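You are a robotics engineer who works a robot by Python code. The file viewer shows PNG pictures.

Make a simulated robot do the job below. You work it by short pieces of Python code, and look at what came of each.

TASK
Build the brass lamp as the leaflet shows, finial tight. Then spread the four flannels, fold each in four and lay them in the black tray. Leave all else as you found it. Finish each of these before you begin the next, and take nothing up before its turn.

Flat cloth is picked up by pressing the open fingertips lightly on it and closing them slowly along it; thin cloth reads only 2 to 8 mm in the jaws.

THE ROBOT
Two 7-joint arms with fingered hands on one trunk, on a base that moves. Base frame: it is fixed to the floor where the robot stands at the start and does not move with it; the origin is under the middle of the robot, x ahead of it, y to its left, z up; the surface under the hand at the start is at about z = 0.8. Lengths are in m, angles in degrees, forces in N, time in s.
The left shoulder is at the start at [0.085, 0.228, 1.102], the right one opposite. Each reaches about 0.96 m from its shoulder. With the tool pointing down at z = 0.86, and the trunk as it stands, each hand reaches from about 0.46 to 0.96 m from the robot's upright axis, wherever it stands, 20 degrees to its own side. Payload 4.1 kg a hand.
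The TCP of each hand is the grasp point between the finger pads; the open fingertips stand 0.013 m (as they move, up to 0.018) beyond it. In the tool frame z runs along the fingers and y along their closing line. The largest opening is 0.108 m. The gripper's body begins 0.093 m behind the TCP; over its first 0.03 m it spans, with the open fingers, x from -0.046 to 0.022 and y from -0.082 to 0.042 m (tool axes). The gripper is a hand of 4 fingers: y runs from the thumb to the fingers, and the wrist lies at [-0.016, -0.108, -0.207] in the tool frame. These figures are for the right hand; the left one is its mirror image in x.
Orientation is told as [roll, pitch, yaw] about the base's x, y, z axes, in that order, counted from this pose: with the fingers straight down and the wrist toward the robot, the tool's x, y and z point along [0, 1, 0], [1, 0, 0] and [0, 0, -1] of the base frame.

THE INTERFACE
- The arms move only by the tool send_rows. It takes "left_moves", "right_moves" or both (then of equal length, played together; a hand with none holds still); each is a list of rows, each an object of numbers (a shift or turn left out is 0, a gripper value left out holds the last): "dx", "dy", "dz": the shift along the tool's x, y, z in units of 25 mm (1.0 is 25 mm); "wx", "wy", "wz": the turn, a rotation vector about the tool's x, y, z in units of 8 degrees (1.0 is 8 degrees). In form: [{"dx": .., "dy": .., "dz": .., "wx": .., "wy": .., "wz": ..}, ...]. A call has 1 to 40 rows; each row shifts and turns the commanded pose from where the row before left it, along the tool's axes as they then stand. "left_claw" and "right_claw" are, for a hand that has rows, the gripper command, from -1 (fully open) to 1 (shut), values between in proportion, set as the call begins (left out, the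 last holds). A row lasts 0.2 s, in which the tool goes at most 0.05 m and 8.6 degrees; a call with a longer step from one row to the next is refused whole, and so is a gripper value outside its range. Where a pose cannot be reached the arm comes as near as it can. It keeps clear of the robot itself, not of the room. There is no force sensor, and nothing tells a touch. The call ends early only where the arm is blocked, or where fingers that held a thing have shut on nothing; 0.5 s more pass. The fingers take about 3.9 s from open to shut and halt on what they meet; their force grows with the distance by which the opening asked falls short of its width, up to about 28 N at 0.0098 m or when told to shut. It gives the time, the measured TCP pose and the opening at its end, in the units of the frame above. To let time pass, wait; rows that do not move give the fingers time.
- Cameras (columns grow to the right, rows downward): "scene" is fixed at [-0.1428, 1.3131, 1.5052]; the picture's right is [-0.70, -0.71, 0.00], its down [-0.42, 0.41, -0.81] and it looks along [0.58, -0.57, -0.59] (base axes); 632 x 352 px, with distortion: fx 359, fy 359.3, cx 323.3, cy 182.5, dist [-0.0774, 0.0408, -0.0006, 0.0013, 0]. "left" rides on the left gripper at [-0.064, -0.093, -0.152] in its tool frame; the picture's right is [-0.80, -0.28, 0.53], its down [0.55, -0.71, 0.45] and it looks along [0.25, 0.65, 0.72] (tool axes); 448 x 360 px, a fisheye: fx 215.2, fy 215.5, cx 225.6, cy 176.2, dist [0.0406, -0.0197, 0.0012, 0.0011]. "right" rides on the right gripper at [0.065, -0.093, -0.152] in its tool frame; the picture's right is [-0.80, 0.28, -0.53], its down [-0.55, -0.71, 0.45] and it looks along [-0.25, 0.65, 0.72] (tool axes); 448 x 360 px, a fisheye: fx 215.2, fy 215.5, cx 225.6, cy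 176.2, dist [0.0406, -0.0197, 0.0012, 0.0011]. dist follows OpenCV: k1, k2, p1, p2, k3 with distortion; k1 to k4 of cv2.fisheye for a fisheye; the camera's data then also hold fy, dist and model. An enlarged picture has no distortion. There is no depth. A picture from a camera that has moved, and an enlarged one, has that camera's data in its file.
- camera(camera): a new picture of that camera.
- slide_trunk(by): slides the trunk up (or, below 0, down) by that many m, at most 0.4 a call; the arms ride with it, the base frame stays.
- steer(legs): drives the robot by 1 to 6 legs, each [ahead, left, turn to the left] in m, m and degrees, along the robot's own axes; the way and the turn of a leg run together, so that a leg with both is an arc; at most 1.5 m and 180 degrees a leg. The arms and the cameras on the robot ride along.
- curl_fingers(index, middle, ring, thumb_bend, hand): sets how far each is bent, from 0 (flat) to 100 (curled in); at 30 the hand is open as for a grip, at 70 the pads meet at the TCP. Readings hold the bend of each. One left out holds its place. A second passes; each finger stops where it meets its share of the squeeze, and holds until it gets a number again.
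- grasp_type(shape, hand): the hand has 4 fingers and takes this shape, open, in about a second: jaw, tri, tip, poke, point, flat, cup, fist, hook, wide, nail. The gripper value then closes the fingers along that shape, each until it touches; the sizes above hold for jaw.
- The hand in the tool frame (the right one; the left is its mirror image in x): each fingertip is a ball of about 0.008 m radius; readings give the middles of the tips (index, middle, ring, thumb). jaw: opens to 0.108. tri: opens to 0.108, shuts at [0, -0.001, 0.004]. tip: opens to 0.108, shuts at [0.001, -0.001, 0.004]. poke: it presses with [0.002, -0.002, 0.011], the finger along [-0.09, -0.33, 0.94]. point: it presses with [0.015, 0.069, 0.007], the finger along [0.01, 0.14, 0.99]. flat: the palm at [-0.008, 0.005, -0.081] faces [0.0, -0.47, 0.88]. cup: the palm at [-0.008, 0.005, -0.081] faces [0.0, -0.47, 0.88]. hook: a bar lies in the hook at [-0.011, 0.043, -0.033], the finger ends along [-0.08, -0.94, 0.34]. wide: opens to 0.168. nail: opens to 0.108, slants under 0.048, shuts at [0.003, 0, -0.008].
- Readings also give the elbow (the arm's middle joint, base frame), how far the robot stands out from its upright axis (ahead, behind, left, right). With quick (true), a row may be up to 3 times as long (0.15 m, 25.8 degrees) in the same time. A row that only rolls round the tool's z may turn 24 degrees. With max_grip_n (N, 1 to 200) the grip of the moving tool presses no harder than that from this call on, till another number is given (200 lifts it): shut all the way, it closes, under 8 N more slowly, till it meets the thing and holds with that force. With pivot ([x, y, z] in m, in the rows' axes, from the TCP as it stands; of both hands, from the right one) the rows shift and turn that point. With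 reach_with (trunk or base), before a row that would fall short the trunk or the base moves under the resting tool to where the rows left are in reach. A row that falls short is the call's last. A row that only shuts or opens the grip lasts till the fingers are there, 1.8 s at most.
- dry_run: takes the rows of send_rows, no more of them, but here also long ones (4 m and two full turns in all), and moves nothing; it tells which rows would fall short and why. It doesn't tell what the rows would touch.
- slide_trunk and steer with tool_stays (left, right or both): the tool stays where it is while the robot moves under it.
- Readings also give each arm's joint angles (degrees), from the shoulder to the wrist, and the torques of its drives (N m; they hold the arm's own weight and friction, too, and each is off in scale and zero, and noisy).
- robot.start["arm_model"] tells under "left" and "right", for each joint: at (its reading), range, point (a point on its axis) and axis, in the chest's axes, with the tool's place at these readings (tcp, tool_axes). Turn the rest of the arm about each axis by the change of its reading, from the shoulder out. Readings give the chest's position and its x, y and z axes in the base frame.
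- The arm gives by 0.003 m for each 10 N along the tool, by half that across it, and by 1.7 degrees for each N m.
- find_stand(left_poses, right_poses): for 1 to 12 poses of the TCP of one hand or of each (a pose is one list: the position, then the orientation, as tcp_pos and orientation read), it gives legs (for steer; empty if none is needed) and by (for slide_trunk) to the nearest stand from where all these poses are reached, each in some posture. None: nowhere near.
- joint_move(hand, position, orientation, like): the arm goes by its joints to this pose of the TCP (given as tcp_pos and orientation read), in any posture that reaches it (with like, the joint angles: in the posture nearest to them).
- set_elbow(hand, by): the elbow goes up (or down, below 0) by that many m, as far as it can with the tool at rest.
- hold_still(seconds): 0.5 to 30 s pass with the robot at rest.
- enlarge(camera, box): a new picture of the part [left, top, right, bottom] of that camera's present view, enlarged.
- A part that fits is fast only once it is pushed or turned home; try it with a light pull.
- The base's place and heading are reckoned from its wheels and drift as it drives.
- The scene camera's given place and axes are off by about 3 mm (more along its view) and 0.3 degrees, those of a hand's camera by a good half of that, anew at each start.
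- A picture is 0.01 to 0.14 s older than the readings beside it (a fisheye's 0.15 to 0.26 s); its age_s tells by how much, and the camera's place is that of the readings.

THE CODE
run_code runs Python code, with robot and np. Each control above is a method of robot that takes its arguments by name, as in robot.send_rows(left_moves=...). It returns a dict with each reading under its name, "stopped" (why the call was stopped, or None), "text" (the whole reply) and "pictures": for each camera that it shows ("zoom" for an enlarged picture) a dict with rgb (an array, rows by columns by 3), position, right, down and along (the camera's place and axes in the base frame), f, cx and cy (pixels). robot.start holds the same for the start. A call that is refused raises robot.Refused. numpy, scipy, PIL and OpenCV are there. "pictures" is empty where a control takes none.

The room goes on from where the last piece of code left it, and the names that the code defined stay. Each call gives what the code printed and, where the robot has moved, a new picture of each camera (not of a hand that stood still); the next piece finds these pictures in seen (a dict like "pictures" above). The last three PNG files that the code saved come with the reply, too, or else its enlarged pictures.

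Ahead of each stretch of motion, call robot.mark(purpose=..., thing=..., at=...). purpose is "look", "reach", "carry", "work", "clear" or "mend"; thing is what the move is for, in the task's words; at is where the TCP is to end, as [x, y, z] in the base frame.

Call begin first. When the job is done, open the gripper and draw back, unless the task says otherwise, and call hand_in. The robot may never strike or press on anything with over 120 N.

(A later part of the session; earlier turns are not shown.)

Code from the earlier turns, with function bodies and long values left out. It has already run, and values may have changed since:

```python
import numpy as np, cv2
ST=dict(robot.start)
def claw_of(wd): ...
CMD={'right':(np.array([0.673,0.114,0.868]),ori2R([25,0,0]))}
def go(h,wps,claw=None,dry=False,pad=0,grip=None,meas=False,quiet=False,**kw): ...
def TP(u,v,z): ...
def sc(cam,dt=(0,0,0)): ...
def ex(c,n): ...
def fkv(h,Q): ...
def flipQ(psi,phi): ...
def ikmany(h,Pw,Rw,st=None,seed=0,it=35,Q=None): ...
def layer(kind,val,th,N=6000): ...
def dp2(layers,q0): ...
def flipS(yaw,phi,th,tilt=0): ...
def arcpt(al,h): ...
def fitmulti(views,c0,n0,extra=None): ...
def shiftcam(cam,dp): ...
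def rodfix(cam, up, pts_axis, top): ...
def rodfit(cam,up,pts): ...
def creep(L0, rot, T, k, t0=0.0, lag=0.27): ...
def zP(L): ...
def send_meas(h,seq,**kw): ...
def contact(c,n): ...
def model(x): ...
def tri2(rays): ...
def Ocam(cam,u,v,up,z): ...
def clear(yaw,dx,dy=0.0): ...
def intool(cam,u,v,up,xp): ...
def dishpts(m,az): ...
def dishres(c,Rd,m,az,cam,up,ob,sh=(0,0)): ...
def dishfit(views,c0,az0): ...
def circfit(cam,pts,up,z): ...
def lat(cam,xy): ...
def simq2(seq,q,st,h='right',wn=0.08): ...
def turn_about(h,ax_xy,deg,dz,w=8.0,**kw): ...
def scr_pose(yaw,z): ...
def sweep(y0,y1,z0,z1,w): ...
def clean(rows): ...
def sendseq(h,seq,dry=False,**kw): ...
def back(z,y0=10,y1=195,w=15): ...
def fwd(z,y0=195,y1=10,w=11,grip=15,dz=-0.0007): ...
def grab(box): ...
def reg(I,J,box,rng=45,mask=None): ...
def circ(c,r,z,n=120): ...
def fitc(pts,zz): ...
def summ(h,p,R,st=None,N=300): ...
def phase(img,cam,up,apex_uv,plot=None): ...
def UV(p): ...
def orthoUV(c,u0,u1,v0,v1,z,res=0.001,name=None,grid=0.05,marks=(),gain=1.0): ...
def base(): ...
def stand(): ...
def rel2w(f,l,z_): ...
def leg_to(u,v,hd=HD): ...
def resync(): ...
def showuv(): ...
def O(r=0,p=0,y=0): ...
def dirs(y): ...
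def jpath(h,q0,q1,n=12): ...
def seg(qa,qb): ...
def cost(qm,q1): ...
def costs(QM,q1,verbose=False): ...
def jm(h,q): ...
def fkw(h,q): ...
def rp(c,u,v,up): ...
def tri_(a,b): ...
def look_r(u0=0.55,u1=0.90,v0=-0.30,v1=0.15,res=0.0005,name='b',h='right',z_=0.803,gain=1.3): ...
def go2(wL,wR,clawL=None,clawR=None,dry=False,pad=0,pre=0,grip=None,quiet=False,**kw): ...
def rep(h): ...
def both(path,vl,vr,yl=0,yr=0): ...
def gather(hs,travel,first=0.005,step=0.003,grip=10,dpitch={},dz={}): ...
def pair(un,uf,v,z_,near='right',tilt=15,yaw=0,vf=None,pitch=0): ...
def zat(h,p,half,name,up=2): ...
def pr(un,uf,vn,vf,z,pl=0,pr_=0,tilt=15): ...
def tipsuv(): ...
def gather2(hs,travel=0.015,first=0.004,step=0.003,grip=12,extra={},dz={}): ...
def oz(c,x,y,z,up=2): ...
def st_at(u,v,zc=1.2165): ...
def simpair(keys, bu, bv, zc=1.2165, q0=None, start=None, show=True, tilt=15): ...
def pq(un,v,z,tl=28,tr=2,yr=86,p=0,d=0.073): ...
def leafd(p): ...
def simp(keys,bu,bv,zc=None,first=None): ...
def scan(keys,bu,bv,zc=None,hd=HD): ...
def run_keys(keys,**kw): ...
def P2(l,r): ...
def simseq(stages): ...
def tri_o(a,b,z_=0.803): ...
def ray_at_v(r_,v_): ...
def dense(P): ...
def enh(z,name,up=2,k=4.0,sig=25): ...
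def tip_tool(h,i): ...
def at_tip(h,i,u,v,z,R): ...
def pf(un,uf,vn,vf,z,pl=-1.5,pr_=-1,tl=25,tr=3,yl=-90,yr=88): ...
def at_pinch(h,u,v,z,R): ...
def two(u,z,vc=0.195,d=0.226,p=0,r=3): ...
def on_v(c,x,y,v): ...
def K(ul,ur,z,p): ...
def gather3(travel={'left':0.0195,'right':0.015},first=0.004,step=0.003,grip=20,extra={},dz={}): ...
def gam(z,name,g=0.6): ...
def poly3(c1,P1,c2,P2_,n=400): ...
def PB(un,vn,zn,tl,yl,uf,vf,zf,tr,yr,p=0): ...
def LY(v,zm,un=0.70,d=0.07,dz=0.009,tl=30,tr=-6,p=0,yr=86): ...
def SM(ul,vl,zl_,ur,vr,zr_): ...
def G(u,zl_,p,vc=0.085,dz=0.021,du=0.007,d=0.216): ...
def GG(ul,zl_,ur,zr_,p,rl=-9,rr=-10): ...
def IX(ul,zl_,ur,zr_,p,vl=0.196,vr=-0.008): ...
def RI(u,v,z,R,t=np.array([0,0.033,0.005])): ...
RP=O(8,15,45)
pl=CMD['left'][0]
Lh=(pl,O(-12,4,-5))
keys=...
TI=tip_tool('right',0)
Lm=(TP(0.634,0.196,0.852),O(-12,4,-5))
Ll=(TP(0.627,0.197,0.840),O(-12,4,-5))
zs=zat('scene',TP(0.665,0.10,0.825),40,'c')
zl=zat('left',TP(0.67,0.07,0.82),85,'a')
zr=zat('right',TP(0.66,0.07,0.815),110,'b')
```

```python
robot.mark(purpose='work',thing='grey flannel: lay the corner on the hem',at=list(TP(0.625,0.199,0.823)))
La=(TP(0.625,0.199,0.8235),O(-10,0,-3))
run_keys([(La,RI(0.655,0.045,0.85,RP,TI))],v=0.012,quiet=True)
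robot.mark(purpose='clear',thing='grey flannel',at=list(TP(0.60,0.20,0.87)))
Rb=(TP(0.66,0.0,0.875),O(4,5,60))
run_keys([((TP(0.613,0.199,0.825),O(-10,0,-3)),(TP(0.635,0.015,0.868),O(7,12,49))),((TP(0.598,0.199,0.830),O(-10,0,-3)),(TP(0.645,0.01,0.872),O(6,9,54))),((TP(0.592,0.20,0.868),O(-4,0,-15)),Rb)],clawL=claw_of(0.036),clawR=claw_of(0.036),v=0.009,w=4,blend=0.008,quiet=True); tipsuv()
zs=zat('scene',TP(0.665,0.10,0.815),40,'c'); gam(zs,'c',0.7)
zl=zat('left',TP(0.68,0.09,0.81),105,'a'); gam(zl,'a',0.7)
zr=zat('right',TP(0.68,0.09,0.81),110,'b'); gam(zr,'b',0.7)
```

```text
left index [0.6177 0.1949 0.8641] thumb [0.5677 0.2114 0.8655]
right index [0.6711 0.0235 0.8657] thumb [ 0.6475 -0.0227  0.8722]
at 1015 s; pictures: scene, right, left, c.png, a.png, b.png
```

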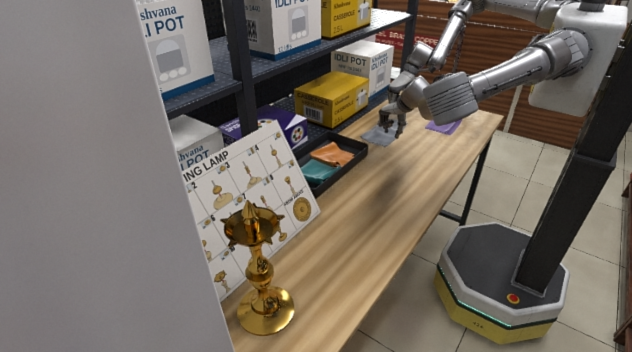

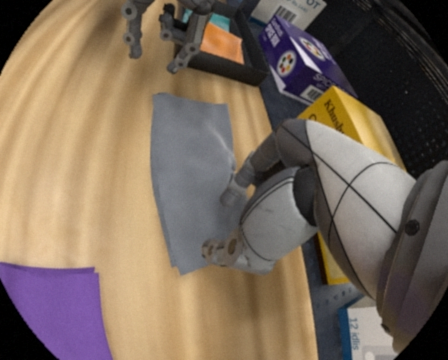

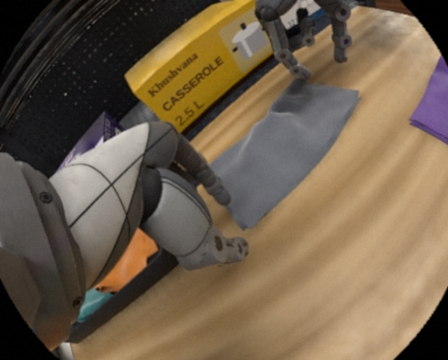

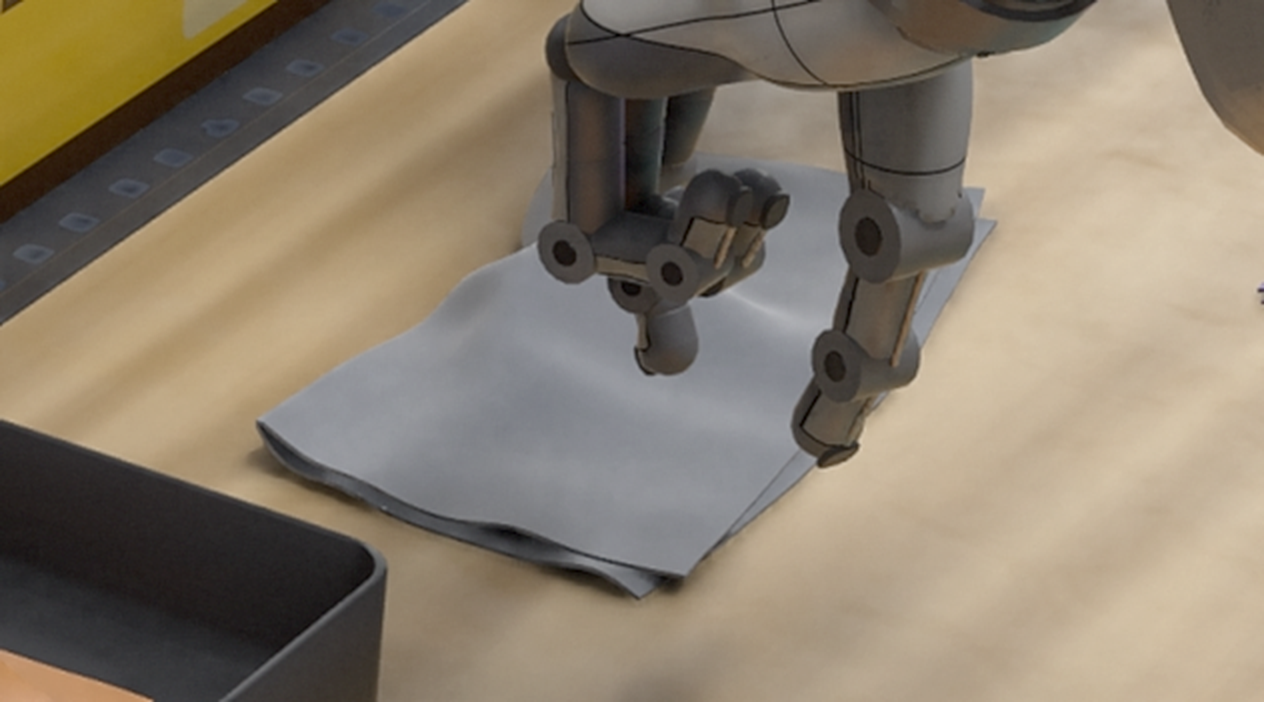

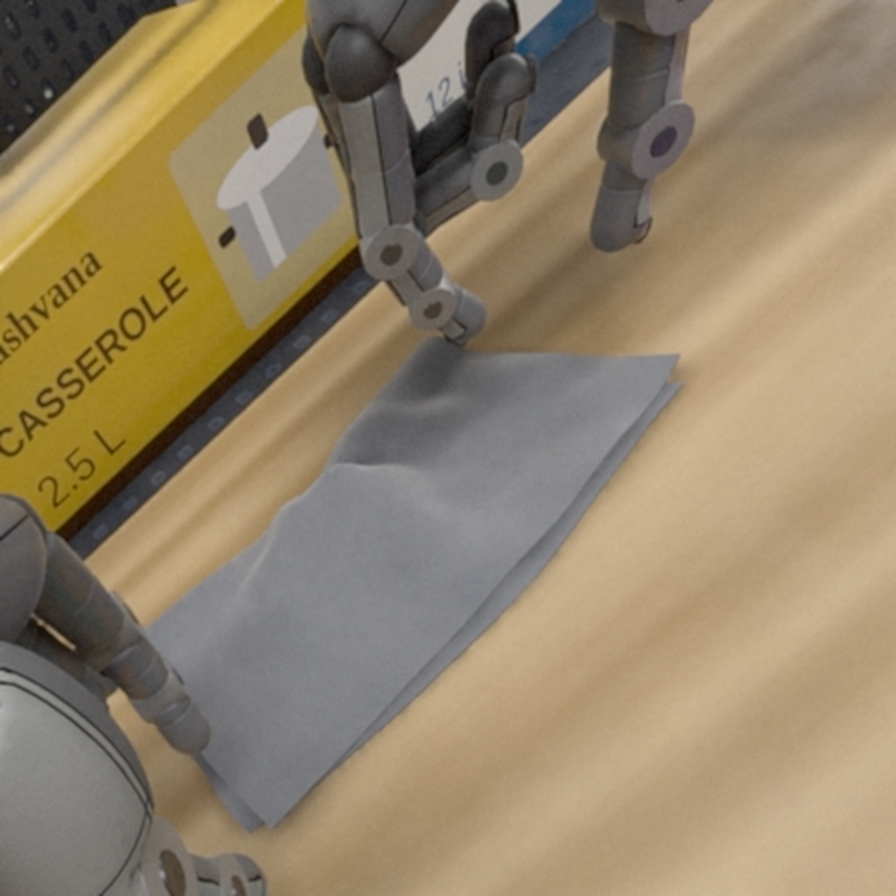

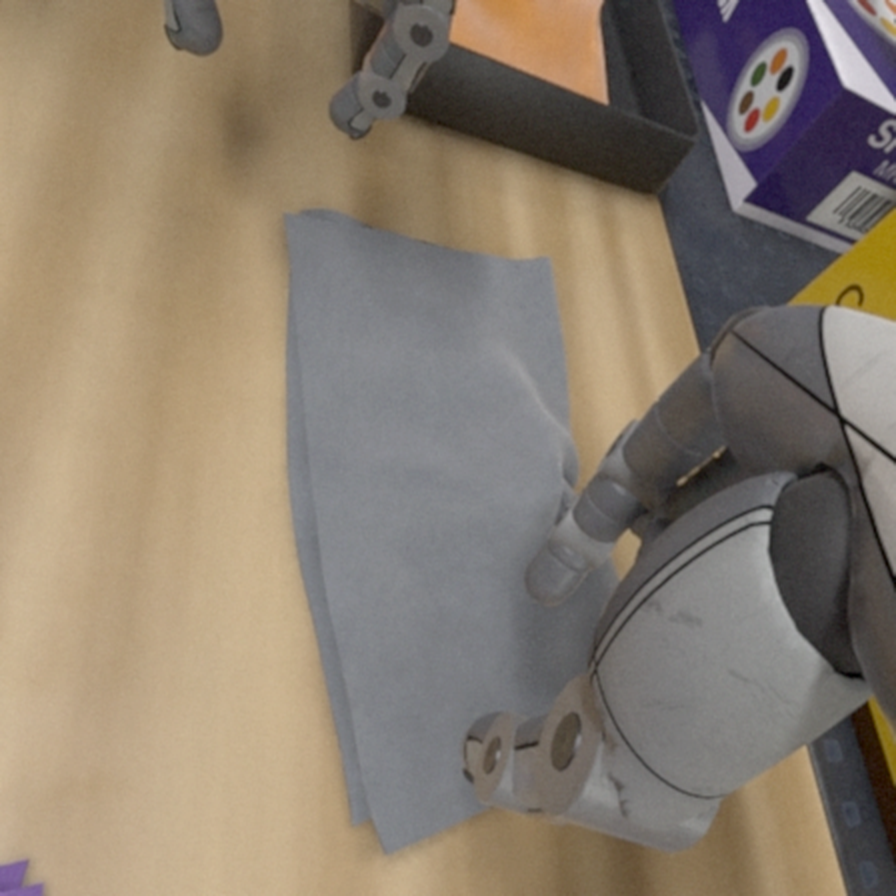

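```python
S=sc(zs,dt=tuple(TP(-0.004,0.020,0.004)))
print('L: top R corner',oz(zl,679,355,0.804),'bot R',oz(zl,682,385,0.802),'top L',oz(zl,273,826,0.807),'bot L',oz(zl,254,830,0.802),'crease R',oz(zl,435,340,0.812))
print('R: top R corner',oz(zr,388,853,0.804),'bot R',oz(zr,352,823,0.802),'top L',oz(zr,286,215,0.807),'crease L',oz(zr,549,258,0.81))
look_r(0.57,0.80,-0.08,0.25,0.0004,'a','left',0.806,1.6)
look_r(0.57,0.80,-0.08,0.25,0.0004,'b','right',0.806,1.6)
zs=zat('scene',TP(0.72,0.08,0.815),22,'c'); gam(zs,'c',0.7)
```

```text
L: top R corner [ 0.6366 -0.0424  0.804 ] bot R [ 0.6269 -0.0311  0.802 ] top L [0.6051 0.1999 0.807 ] bot L [0.612 0.207 0.802] crease R [ 0.7344 -0.0124  0.812 ]
R: top R corner [ 0.6384 -0.0425  0.804 ] bot R [ 0.6283 -0.0329  0.802 ] top L [0.6053 0.2041 0.807 ] crease L [0.7313 0.2172 0.81  ]
at 1015 s; pictures: a.png, b.png, c.png
```

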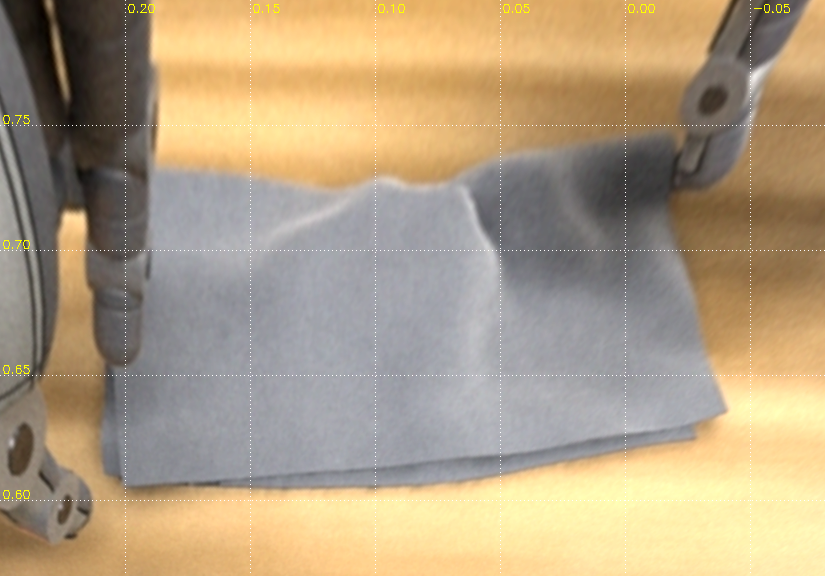

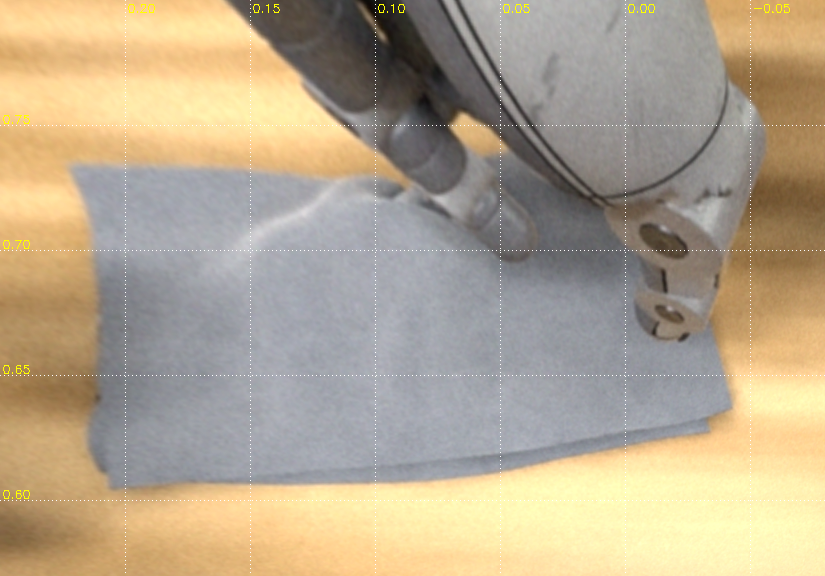

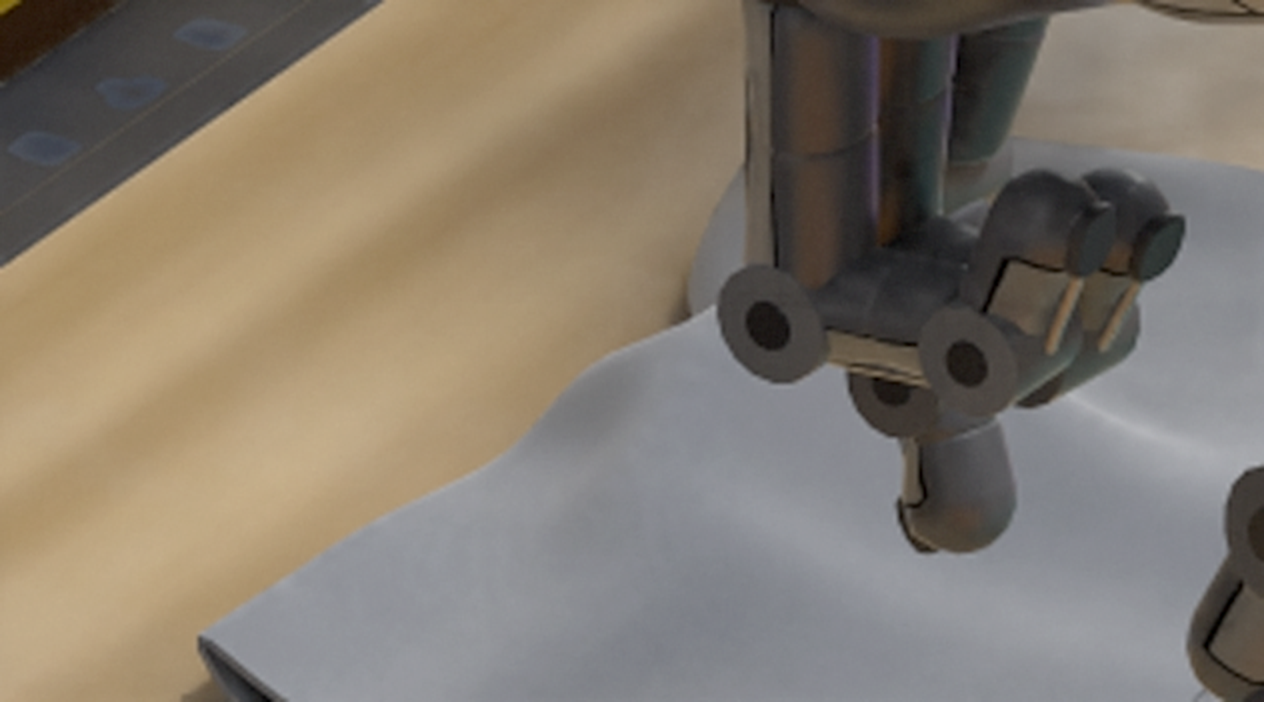

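```python
RQ=O(3,8,80)
def RIq(u,v,z): return at_tip('right',0,u,v,z,RQ)
Lw=lambda y,tl,u=0.60,v=0.19,z=0.875:(TP(u,v,z),O(tl,0,y))
keys=[(Lw(-50,10),RIq(0.720,0.016,0.838)),(Lw(-65,15),RIq(0.720,0.016,0.8115)),(Lw(-75,20),RIq(0.709,-0.006,0.8115)),(Lw(-85,25),RIq(0.705,0.0,0.845)),(Lw(-90,30),(TP(0.705,0.088,0.85),O(3,-1,86)))]
simseq([(0.0674,-0.0601,keys)])
run_keys(keys,dry=True,v=0.02)
```

```text
base 0.0674 -0.0601
   left [0.6   0.19  0.875] e 0.000 m 13 q [ 53.  78. -86. 130.  29. -35.  39.] el [0.33 0.52 1.21] wr [0.52 0.26 1.08]
   left [0.6   0.19  0.875] e 0.000 m 14 q [ 54.  79. -88. 129.  35. -28.  20.] el [0.33 0.52 1.22] wr [0.52 0.27 1.08]
   left [0.6   0.19  0.875] e 0.000 m 15 q [ 54.  80. -89. 129.  36. -23.   8.] el [0.32 0.52 1.22] wr [0.52 0.28 1.08]
   left [0.6   0.19  0.875] e 0.000 m 15 q [ 56.  81. -91. 129.  40. -18.  -6.] el [0.32 0.52 1.23] wr [0.52 0.29 1.07]
   left [0.6   0.19  0.875] e 0.000 m 15 q [ 53.  82. -90. 128.  36. -14. -11.] el [0.31 0.53 1.22] wr [0.51 0.3  1.06]
   right [ 0.716 -0.009  0.847] e 0.000 m 34 q [ 83.  27. -94.  82. 100. -39. -14.] el [ 0.54 -0.34  1.2 ] wr [ 0.73 -0.09  1.07]
   right [ 0.716 -0.009  0.82 ] e 0.000 m 49 q [ 78.  26. -91.  80.  95. -41. -15.] el [ 0.54 -0.34  1.17] wr [ 0.73 -0.09  1.04]
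   right [ 0.706 -0.031  0.82 ] e 0.000 m 51 q [ 75.  29. -89.  85.  91. -43. -13.] el [ 0.53 -0.37  1.16] wr [ 0.72 -0.11  1.04]
   right [ 0.702 -0.025  0.854] e 0.000 m 53 q [ 75.  31. -84.  88.  88. -48. -10.] el [ 0.53 -0.38  1.17] wr [ 0.71 -0.11  1.07]
   right [0.705 0.088 0.85 ] e 0.000 m 40 q [ 71.  17. -73.  74.  89. -49. -22.] el [ 0.53 -0.3   1.12] wr [ 0.72 -0.03  1.05]
15 rows: every row is in reach
at 1015 s; pictures: scene
```

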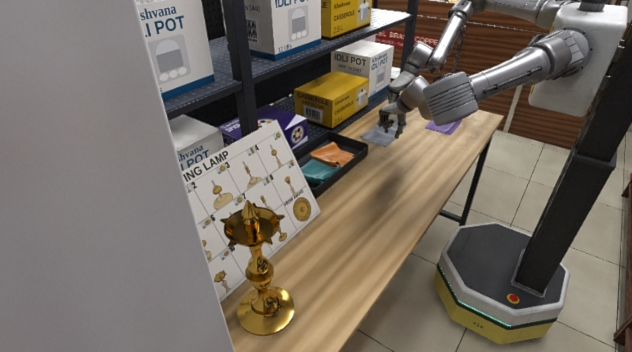

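```python
robot.mark(purpose='work',thing='grey flannel: smooth the crease',at=list(RIq(0.709,-0.005,0.8115)[0]))
run_keys([(Lw(-55,12),RIq(0.720,0.016,0.836)),(Lw(-75,20),RIq(0.720,0.016,0.8115))],v=0.018,w=6,blend=0.008,quiet=True); tipsuv()
run_keys([(Lw(-90,28),RIq(0.710,-0.004,0.8115))],v=0.008,w=5,quiet=True); tipsuv()
zs=zat('scene',TP(0.68,0.08,0.815),40,'c'); gam(zs,'c',0.7)
zl=zat('left',TP(0.68,0.07,0.81),100,'a'); gam(zl,'a',0.7)
zr=zat('right',TP(0.68,0.09,0.81),100,'b'); gam(zr,'b',0.7)
```

```text
left index [0.6086 0.1673 0.8707] thumb [0.5971 0.2187 0.8731]
right index [0.7203 0.0164 0.811 ] thumb [ 0.7135 -0.0339  0.819 ]
left index [0.6025 0.1658 0.8707] thumb [0.6042 0.2184 0.8735]
right index [ 0.7102 -0.0035  0.8104] thumb [ 0.7037 -0.0534  0.8179]
at 1019 s; pictures: scene, right, left, c.png, a.png, b.png
```

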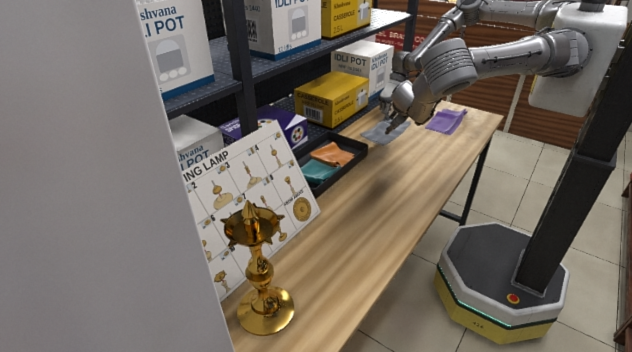

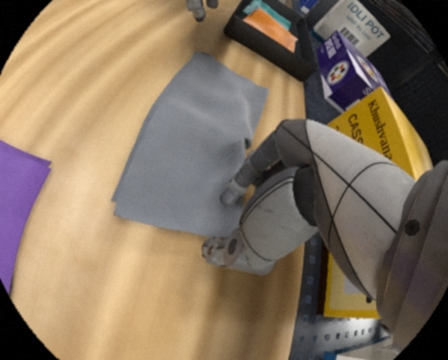

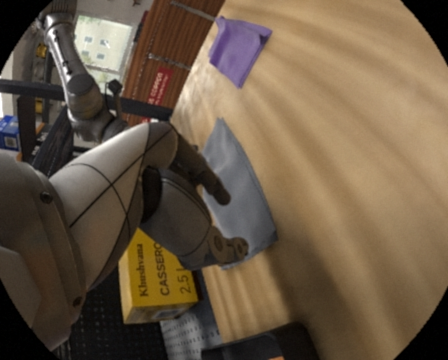

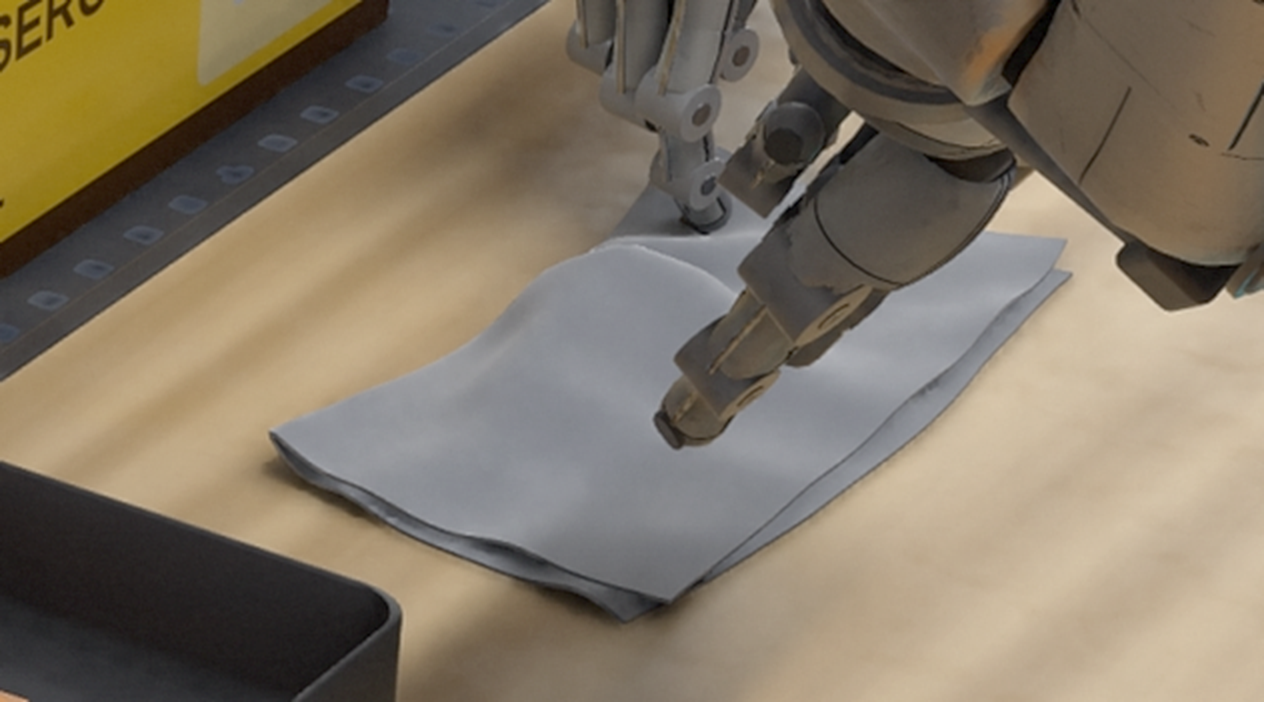

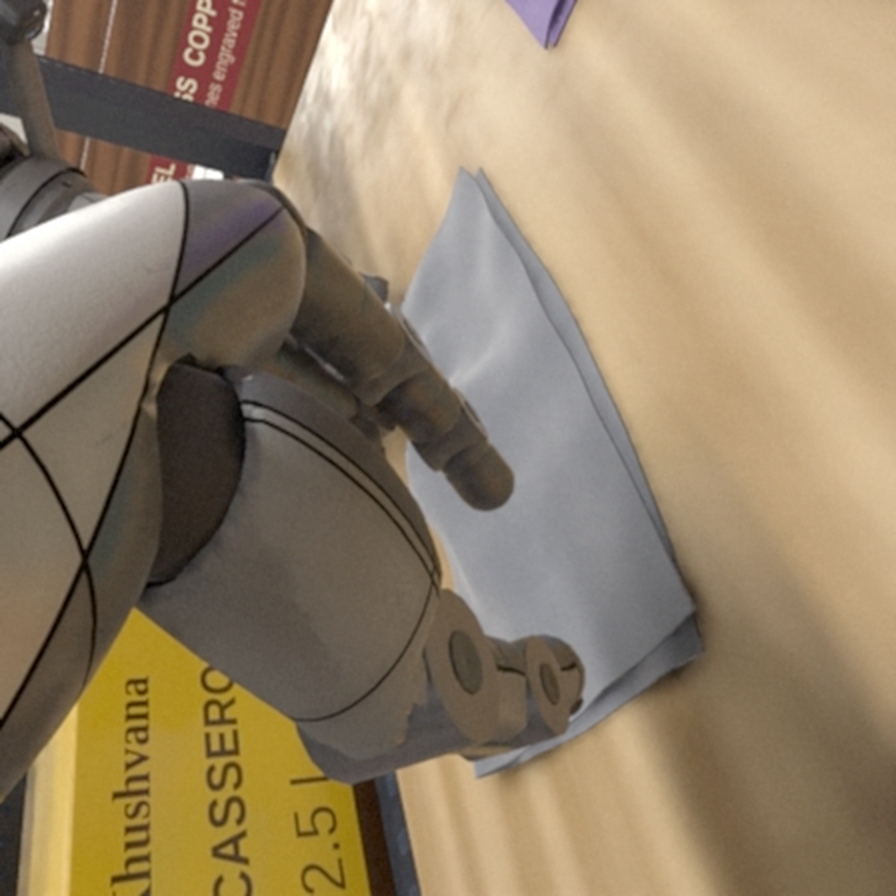

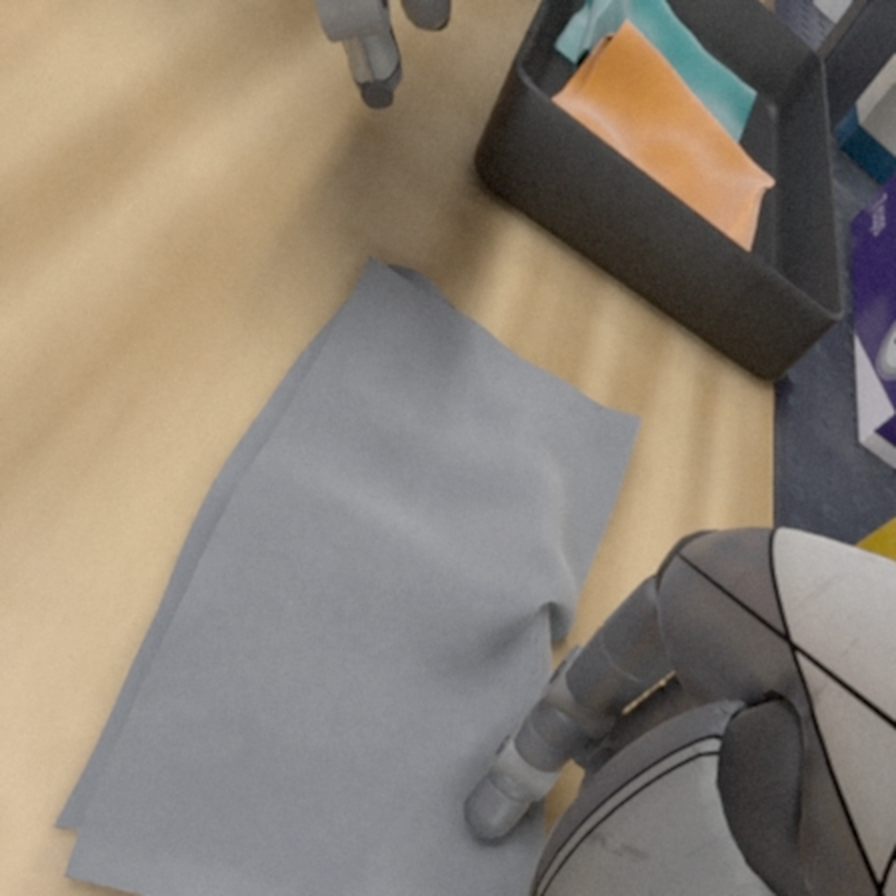

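```python
S=sc(zs,dt=tuple(TP(-0.004,0.020,0.004)))
print('R: top R',oz(zr,67,875,0.804),'bot R',oz(zr,56,826,0.802),'top L',oz(zr,371,258,0.807),'crease L',oz(zr,640,418,0.81))
print('peak',tri_(rp(S,620,247,2),rp(zr,550,603,2)), 'creaseL',tri_(rp(S,270,432,2),rp(zr,640,418,2)),'topL',tri_(rp(S,670,600,2),rp(zr,371,258,2)),'botR',tri_(rp(S,1072,273,2),rp(zr,56,826,2)))
look_r(0.57,0.80,-0.08,0.25,0.0004,'a','right',0.806,1.6)
zr2=zat('right',TP(0.715,0.08,0.815),40,'b'); enh(zr2,'b',k=3,sig=40)
zs2=zat('scene',TP(0.715,0.08,0.815),18,'c'); gam(zs2,'c',0.7)
```

```text
R: top R [ 0.62   -0.0513  0.804 ] bot R [ 0.6132 -0.0416  0.802 ] top L [0.6168 0.1972 0.807 ] crease L [0.7415 0.1982 0.81  ]
peak (array([0.7068, 0.0595, 0.8289]), np.float64(1.4)) creaseL (array([0.7386, 0.1894, 0.8157]), np.float64(0.4)) topL (array([0.6164, 0.1943, 0.8085]), np.float64(0.7)) botR (array([ 0.6136, -0.0427,  0.8062]), np.float64(0.1))
at 1019 s; pictures: a.png, b.png, c.png
```

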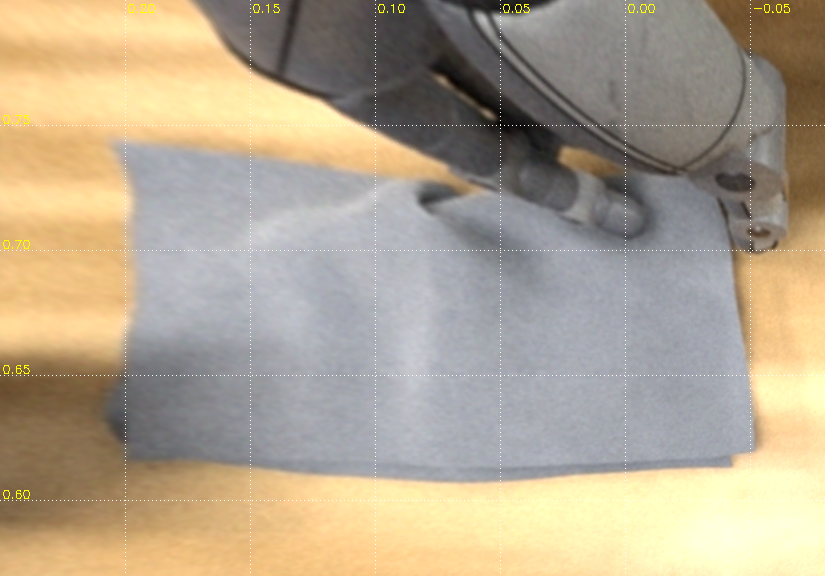

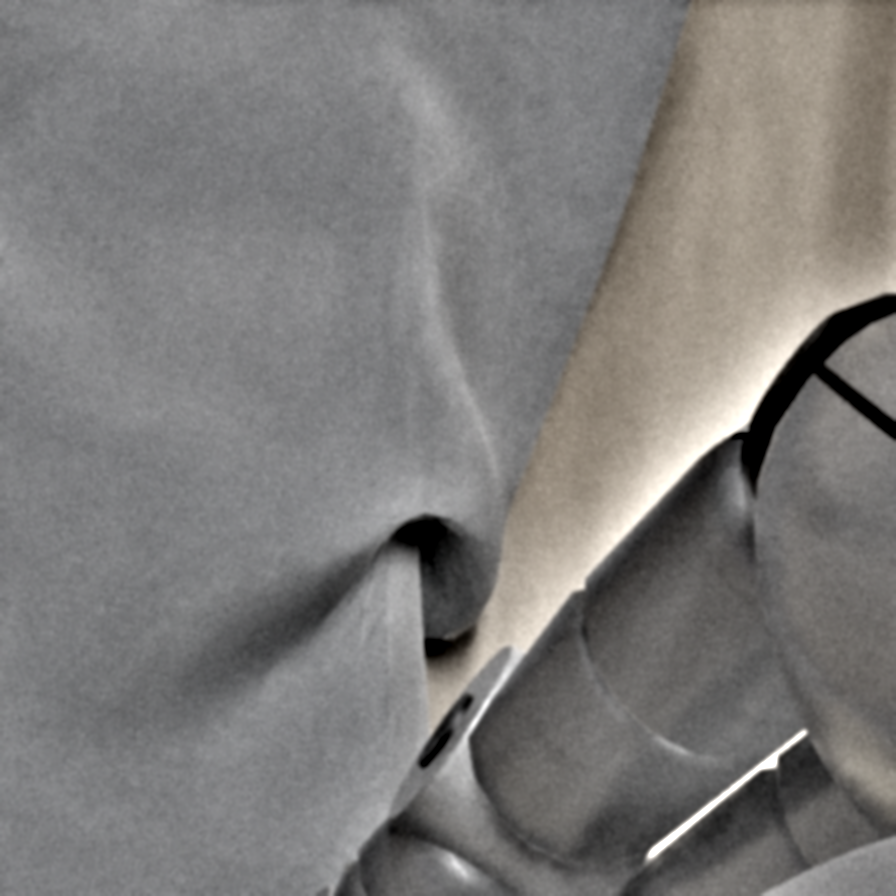

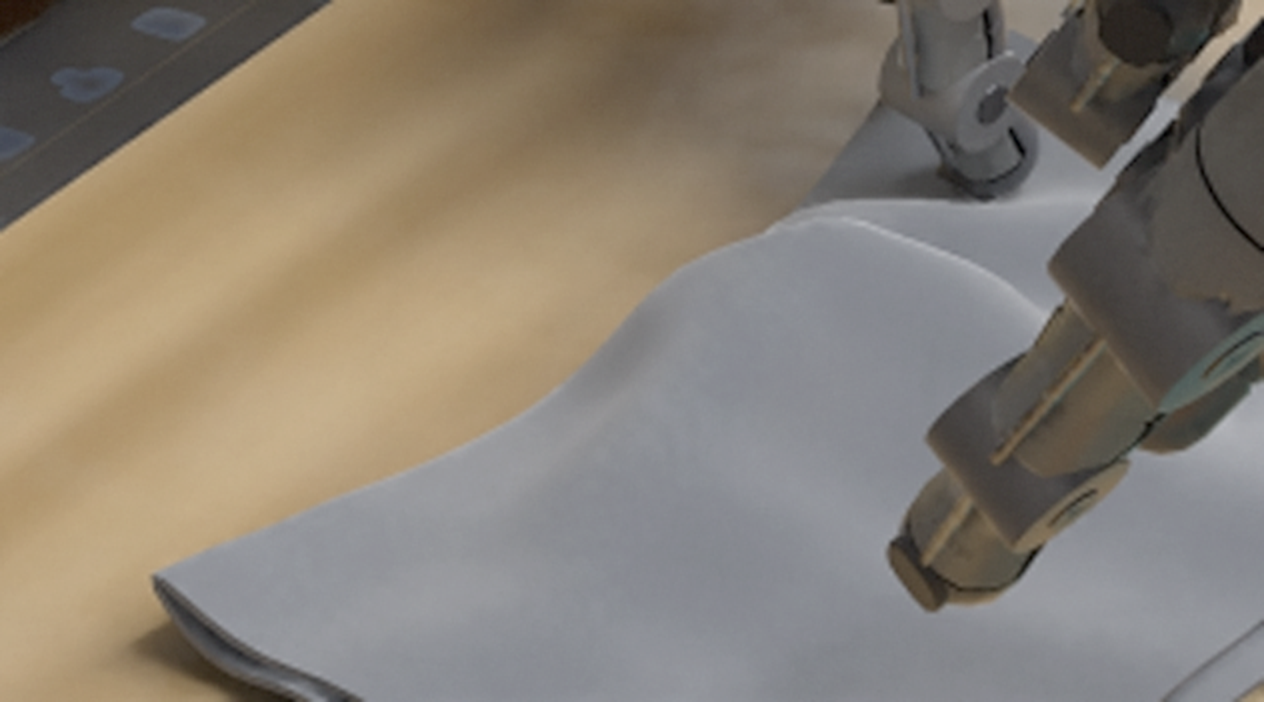

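```python
RA=O(3,-1,88)
robot.mark(purpose='reach',thing='grey flannel',at=list(TP(0.702,0.074,0.811)))
go('right',[RIq(0.708,-0.002,0.842),(TP(0.702,0.066,0.852),RA),(TP(0.702,0.074,0.832),RA)],claw=claw_of(0.042),v=0.022,blend=0.012,quiet=True)
go('right',[(TP(0.702,0.074,0.8115),RA)],v=0.009,quiet=True); tipsuv()
zs=zat('scene',TP(0.69,0.08,0.815),30,'c'); gam(zs,'c',0.7)
zr=zat('right',TP(0.68,0.08,0.81),100,'b'); gam(zr,'b',0.7)
```

```text
err mm [-0.2  1.2 -1.7] deg [-0.07 -0.21  0.3 ] torq [25.02, 5.9, 9.3, -2.03, -0.55, 0.81, 0.03]
err mm [-0.3  1.3  3.1] deg [-0.23 -0.44  0.19] torq [18.74, 3.83, 5.78, -1.84, -0.56, 0.35, -0.13]
left index [0.6016 0.1662 0.8715] thumb [0.6033 0.2188 0.8743]
right index [0.7027 0.1037 0.8098] thumb [0.7024 0.0461 0.8111]
at 1022 s; pictures: scene, right, c.png, b.png
```

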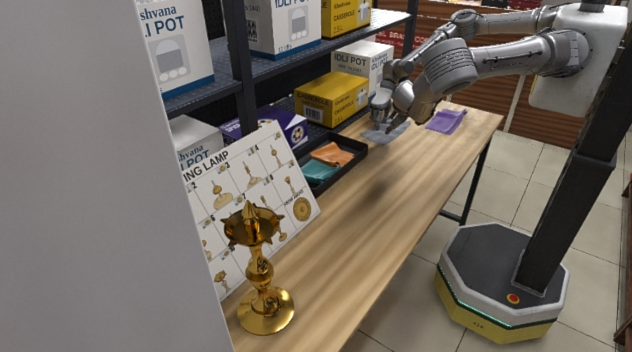

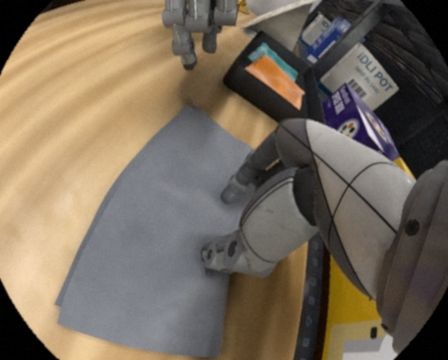

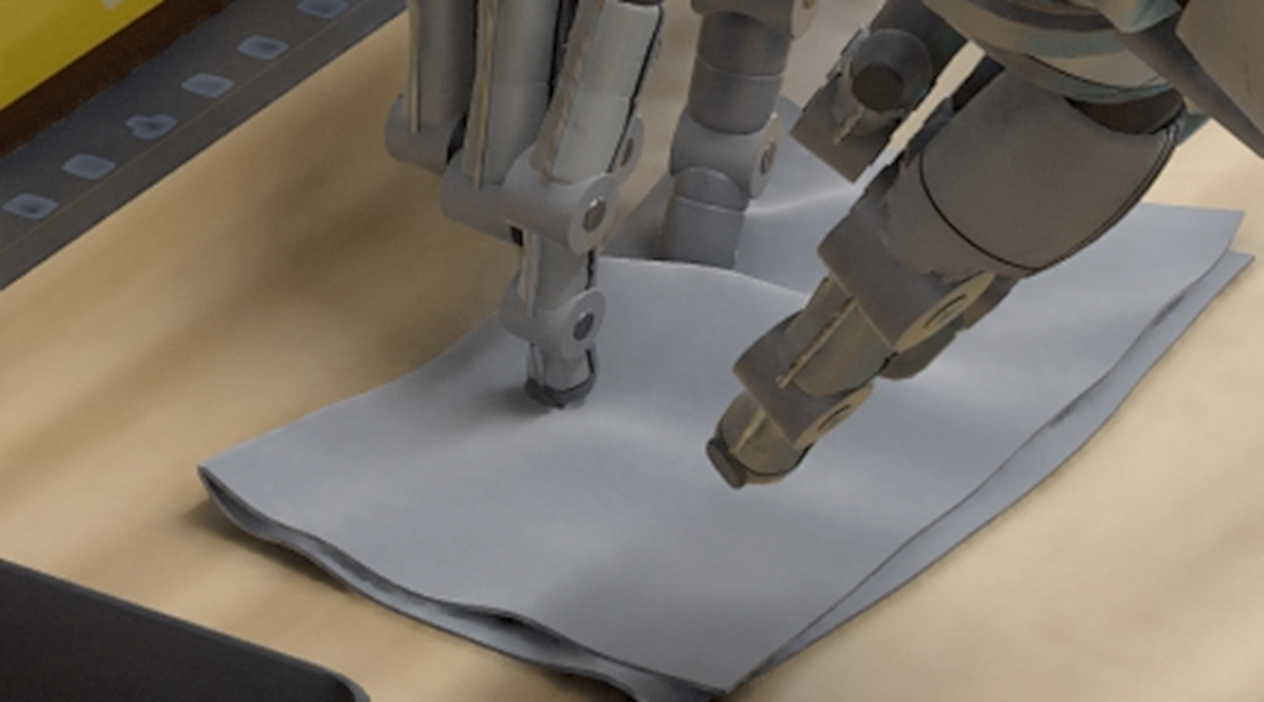

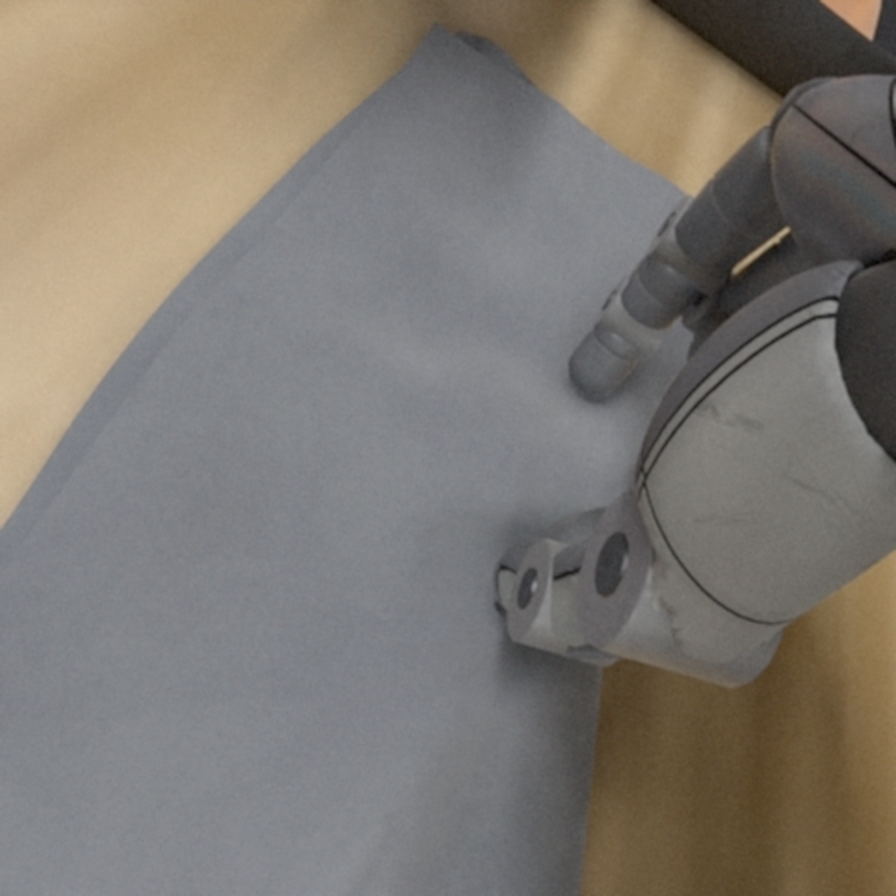

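```python
robot.mark(purpose='work',thing='grey flannel: second fold',at=list(TP(0.692,0.074,0.878)))
gather3(travel={'right':0.019},grip=14); print(ST['right_width'])
p,R=CMD['right']
go('right',[(p+[0,0,0.012],R),(TP(0.692,0.074,0.878),R)],v=0.014,blend=0.008,quiet=True); tipsuv(); print(ST['right_width'])
zs=zat('scene',TP(0.67,0.08,0.83),34,'c'); gam(zs,'c',0.7)
zl=zat('left',TP(0.66,0.07,0.83),70,'a'); gam(zl,'a',0.7)
zr=zat('right',TP(0.66,0.075,0.83),85,'b'); gam(zr,'b',0.7)
```

```text
t 1023.8 right [0.7022 0.0572 0.8147] [ 2.8 -1.1 88.2] err [0.8 2.1 3.2] w 0.0039 tq [18.79, 3.73, 5.15, -1.5] el [ 0.54 -0.3   1.18]
     tip y [0.0107, -0.0032, -0.0081, -0.0134] z [0.8098 0.8646 0.8732 0.8114]
0.0039
err mm [-0.6  0.5 -1.2] deg [-0.1  -0.02  0.1 ] torq [23.78, 5.64, 10.18, -3.06, -0.53, 0.69, 0.0]
left index [0.6025 0.1665 0.871 ] thumb [0.6042 0.2191 0.8738]
right index [0.6892 0.0791 0.8723] thumb [0.6898 0.0638 0.8727]
0.0
at 1026 s; pictures: scene, right, c.png, a.png, b.png
```

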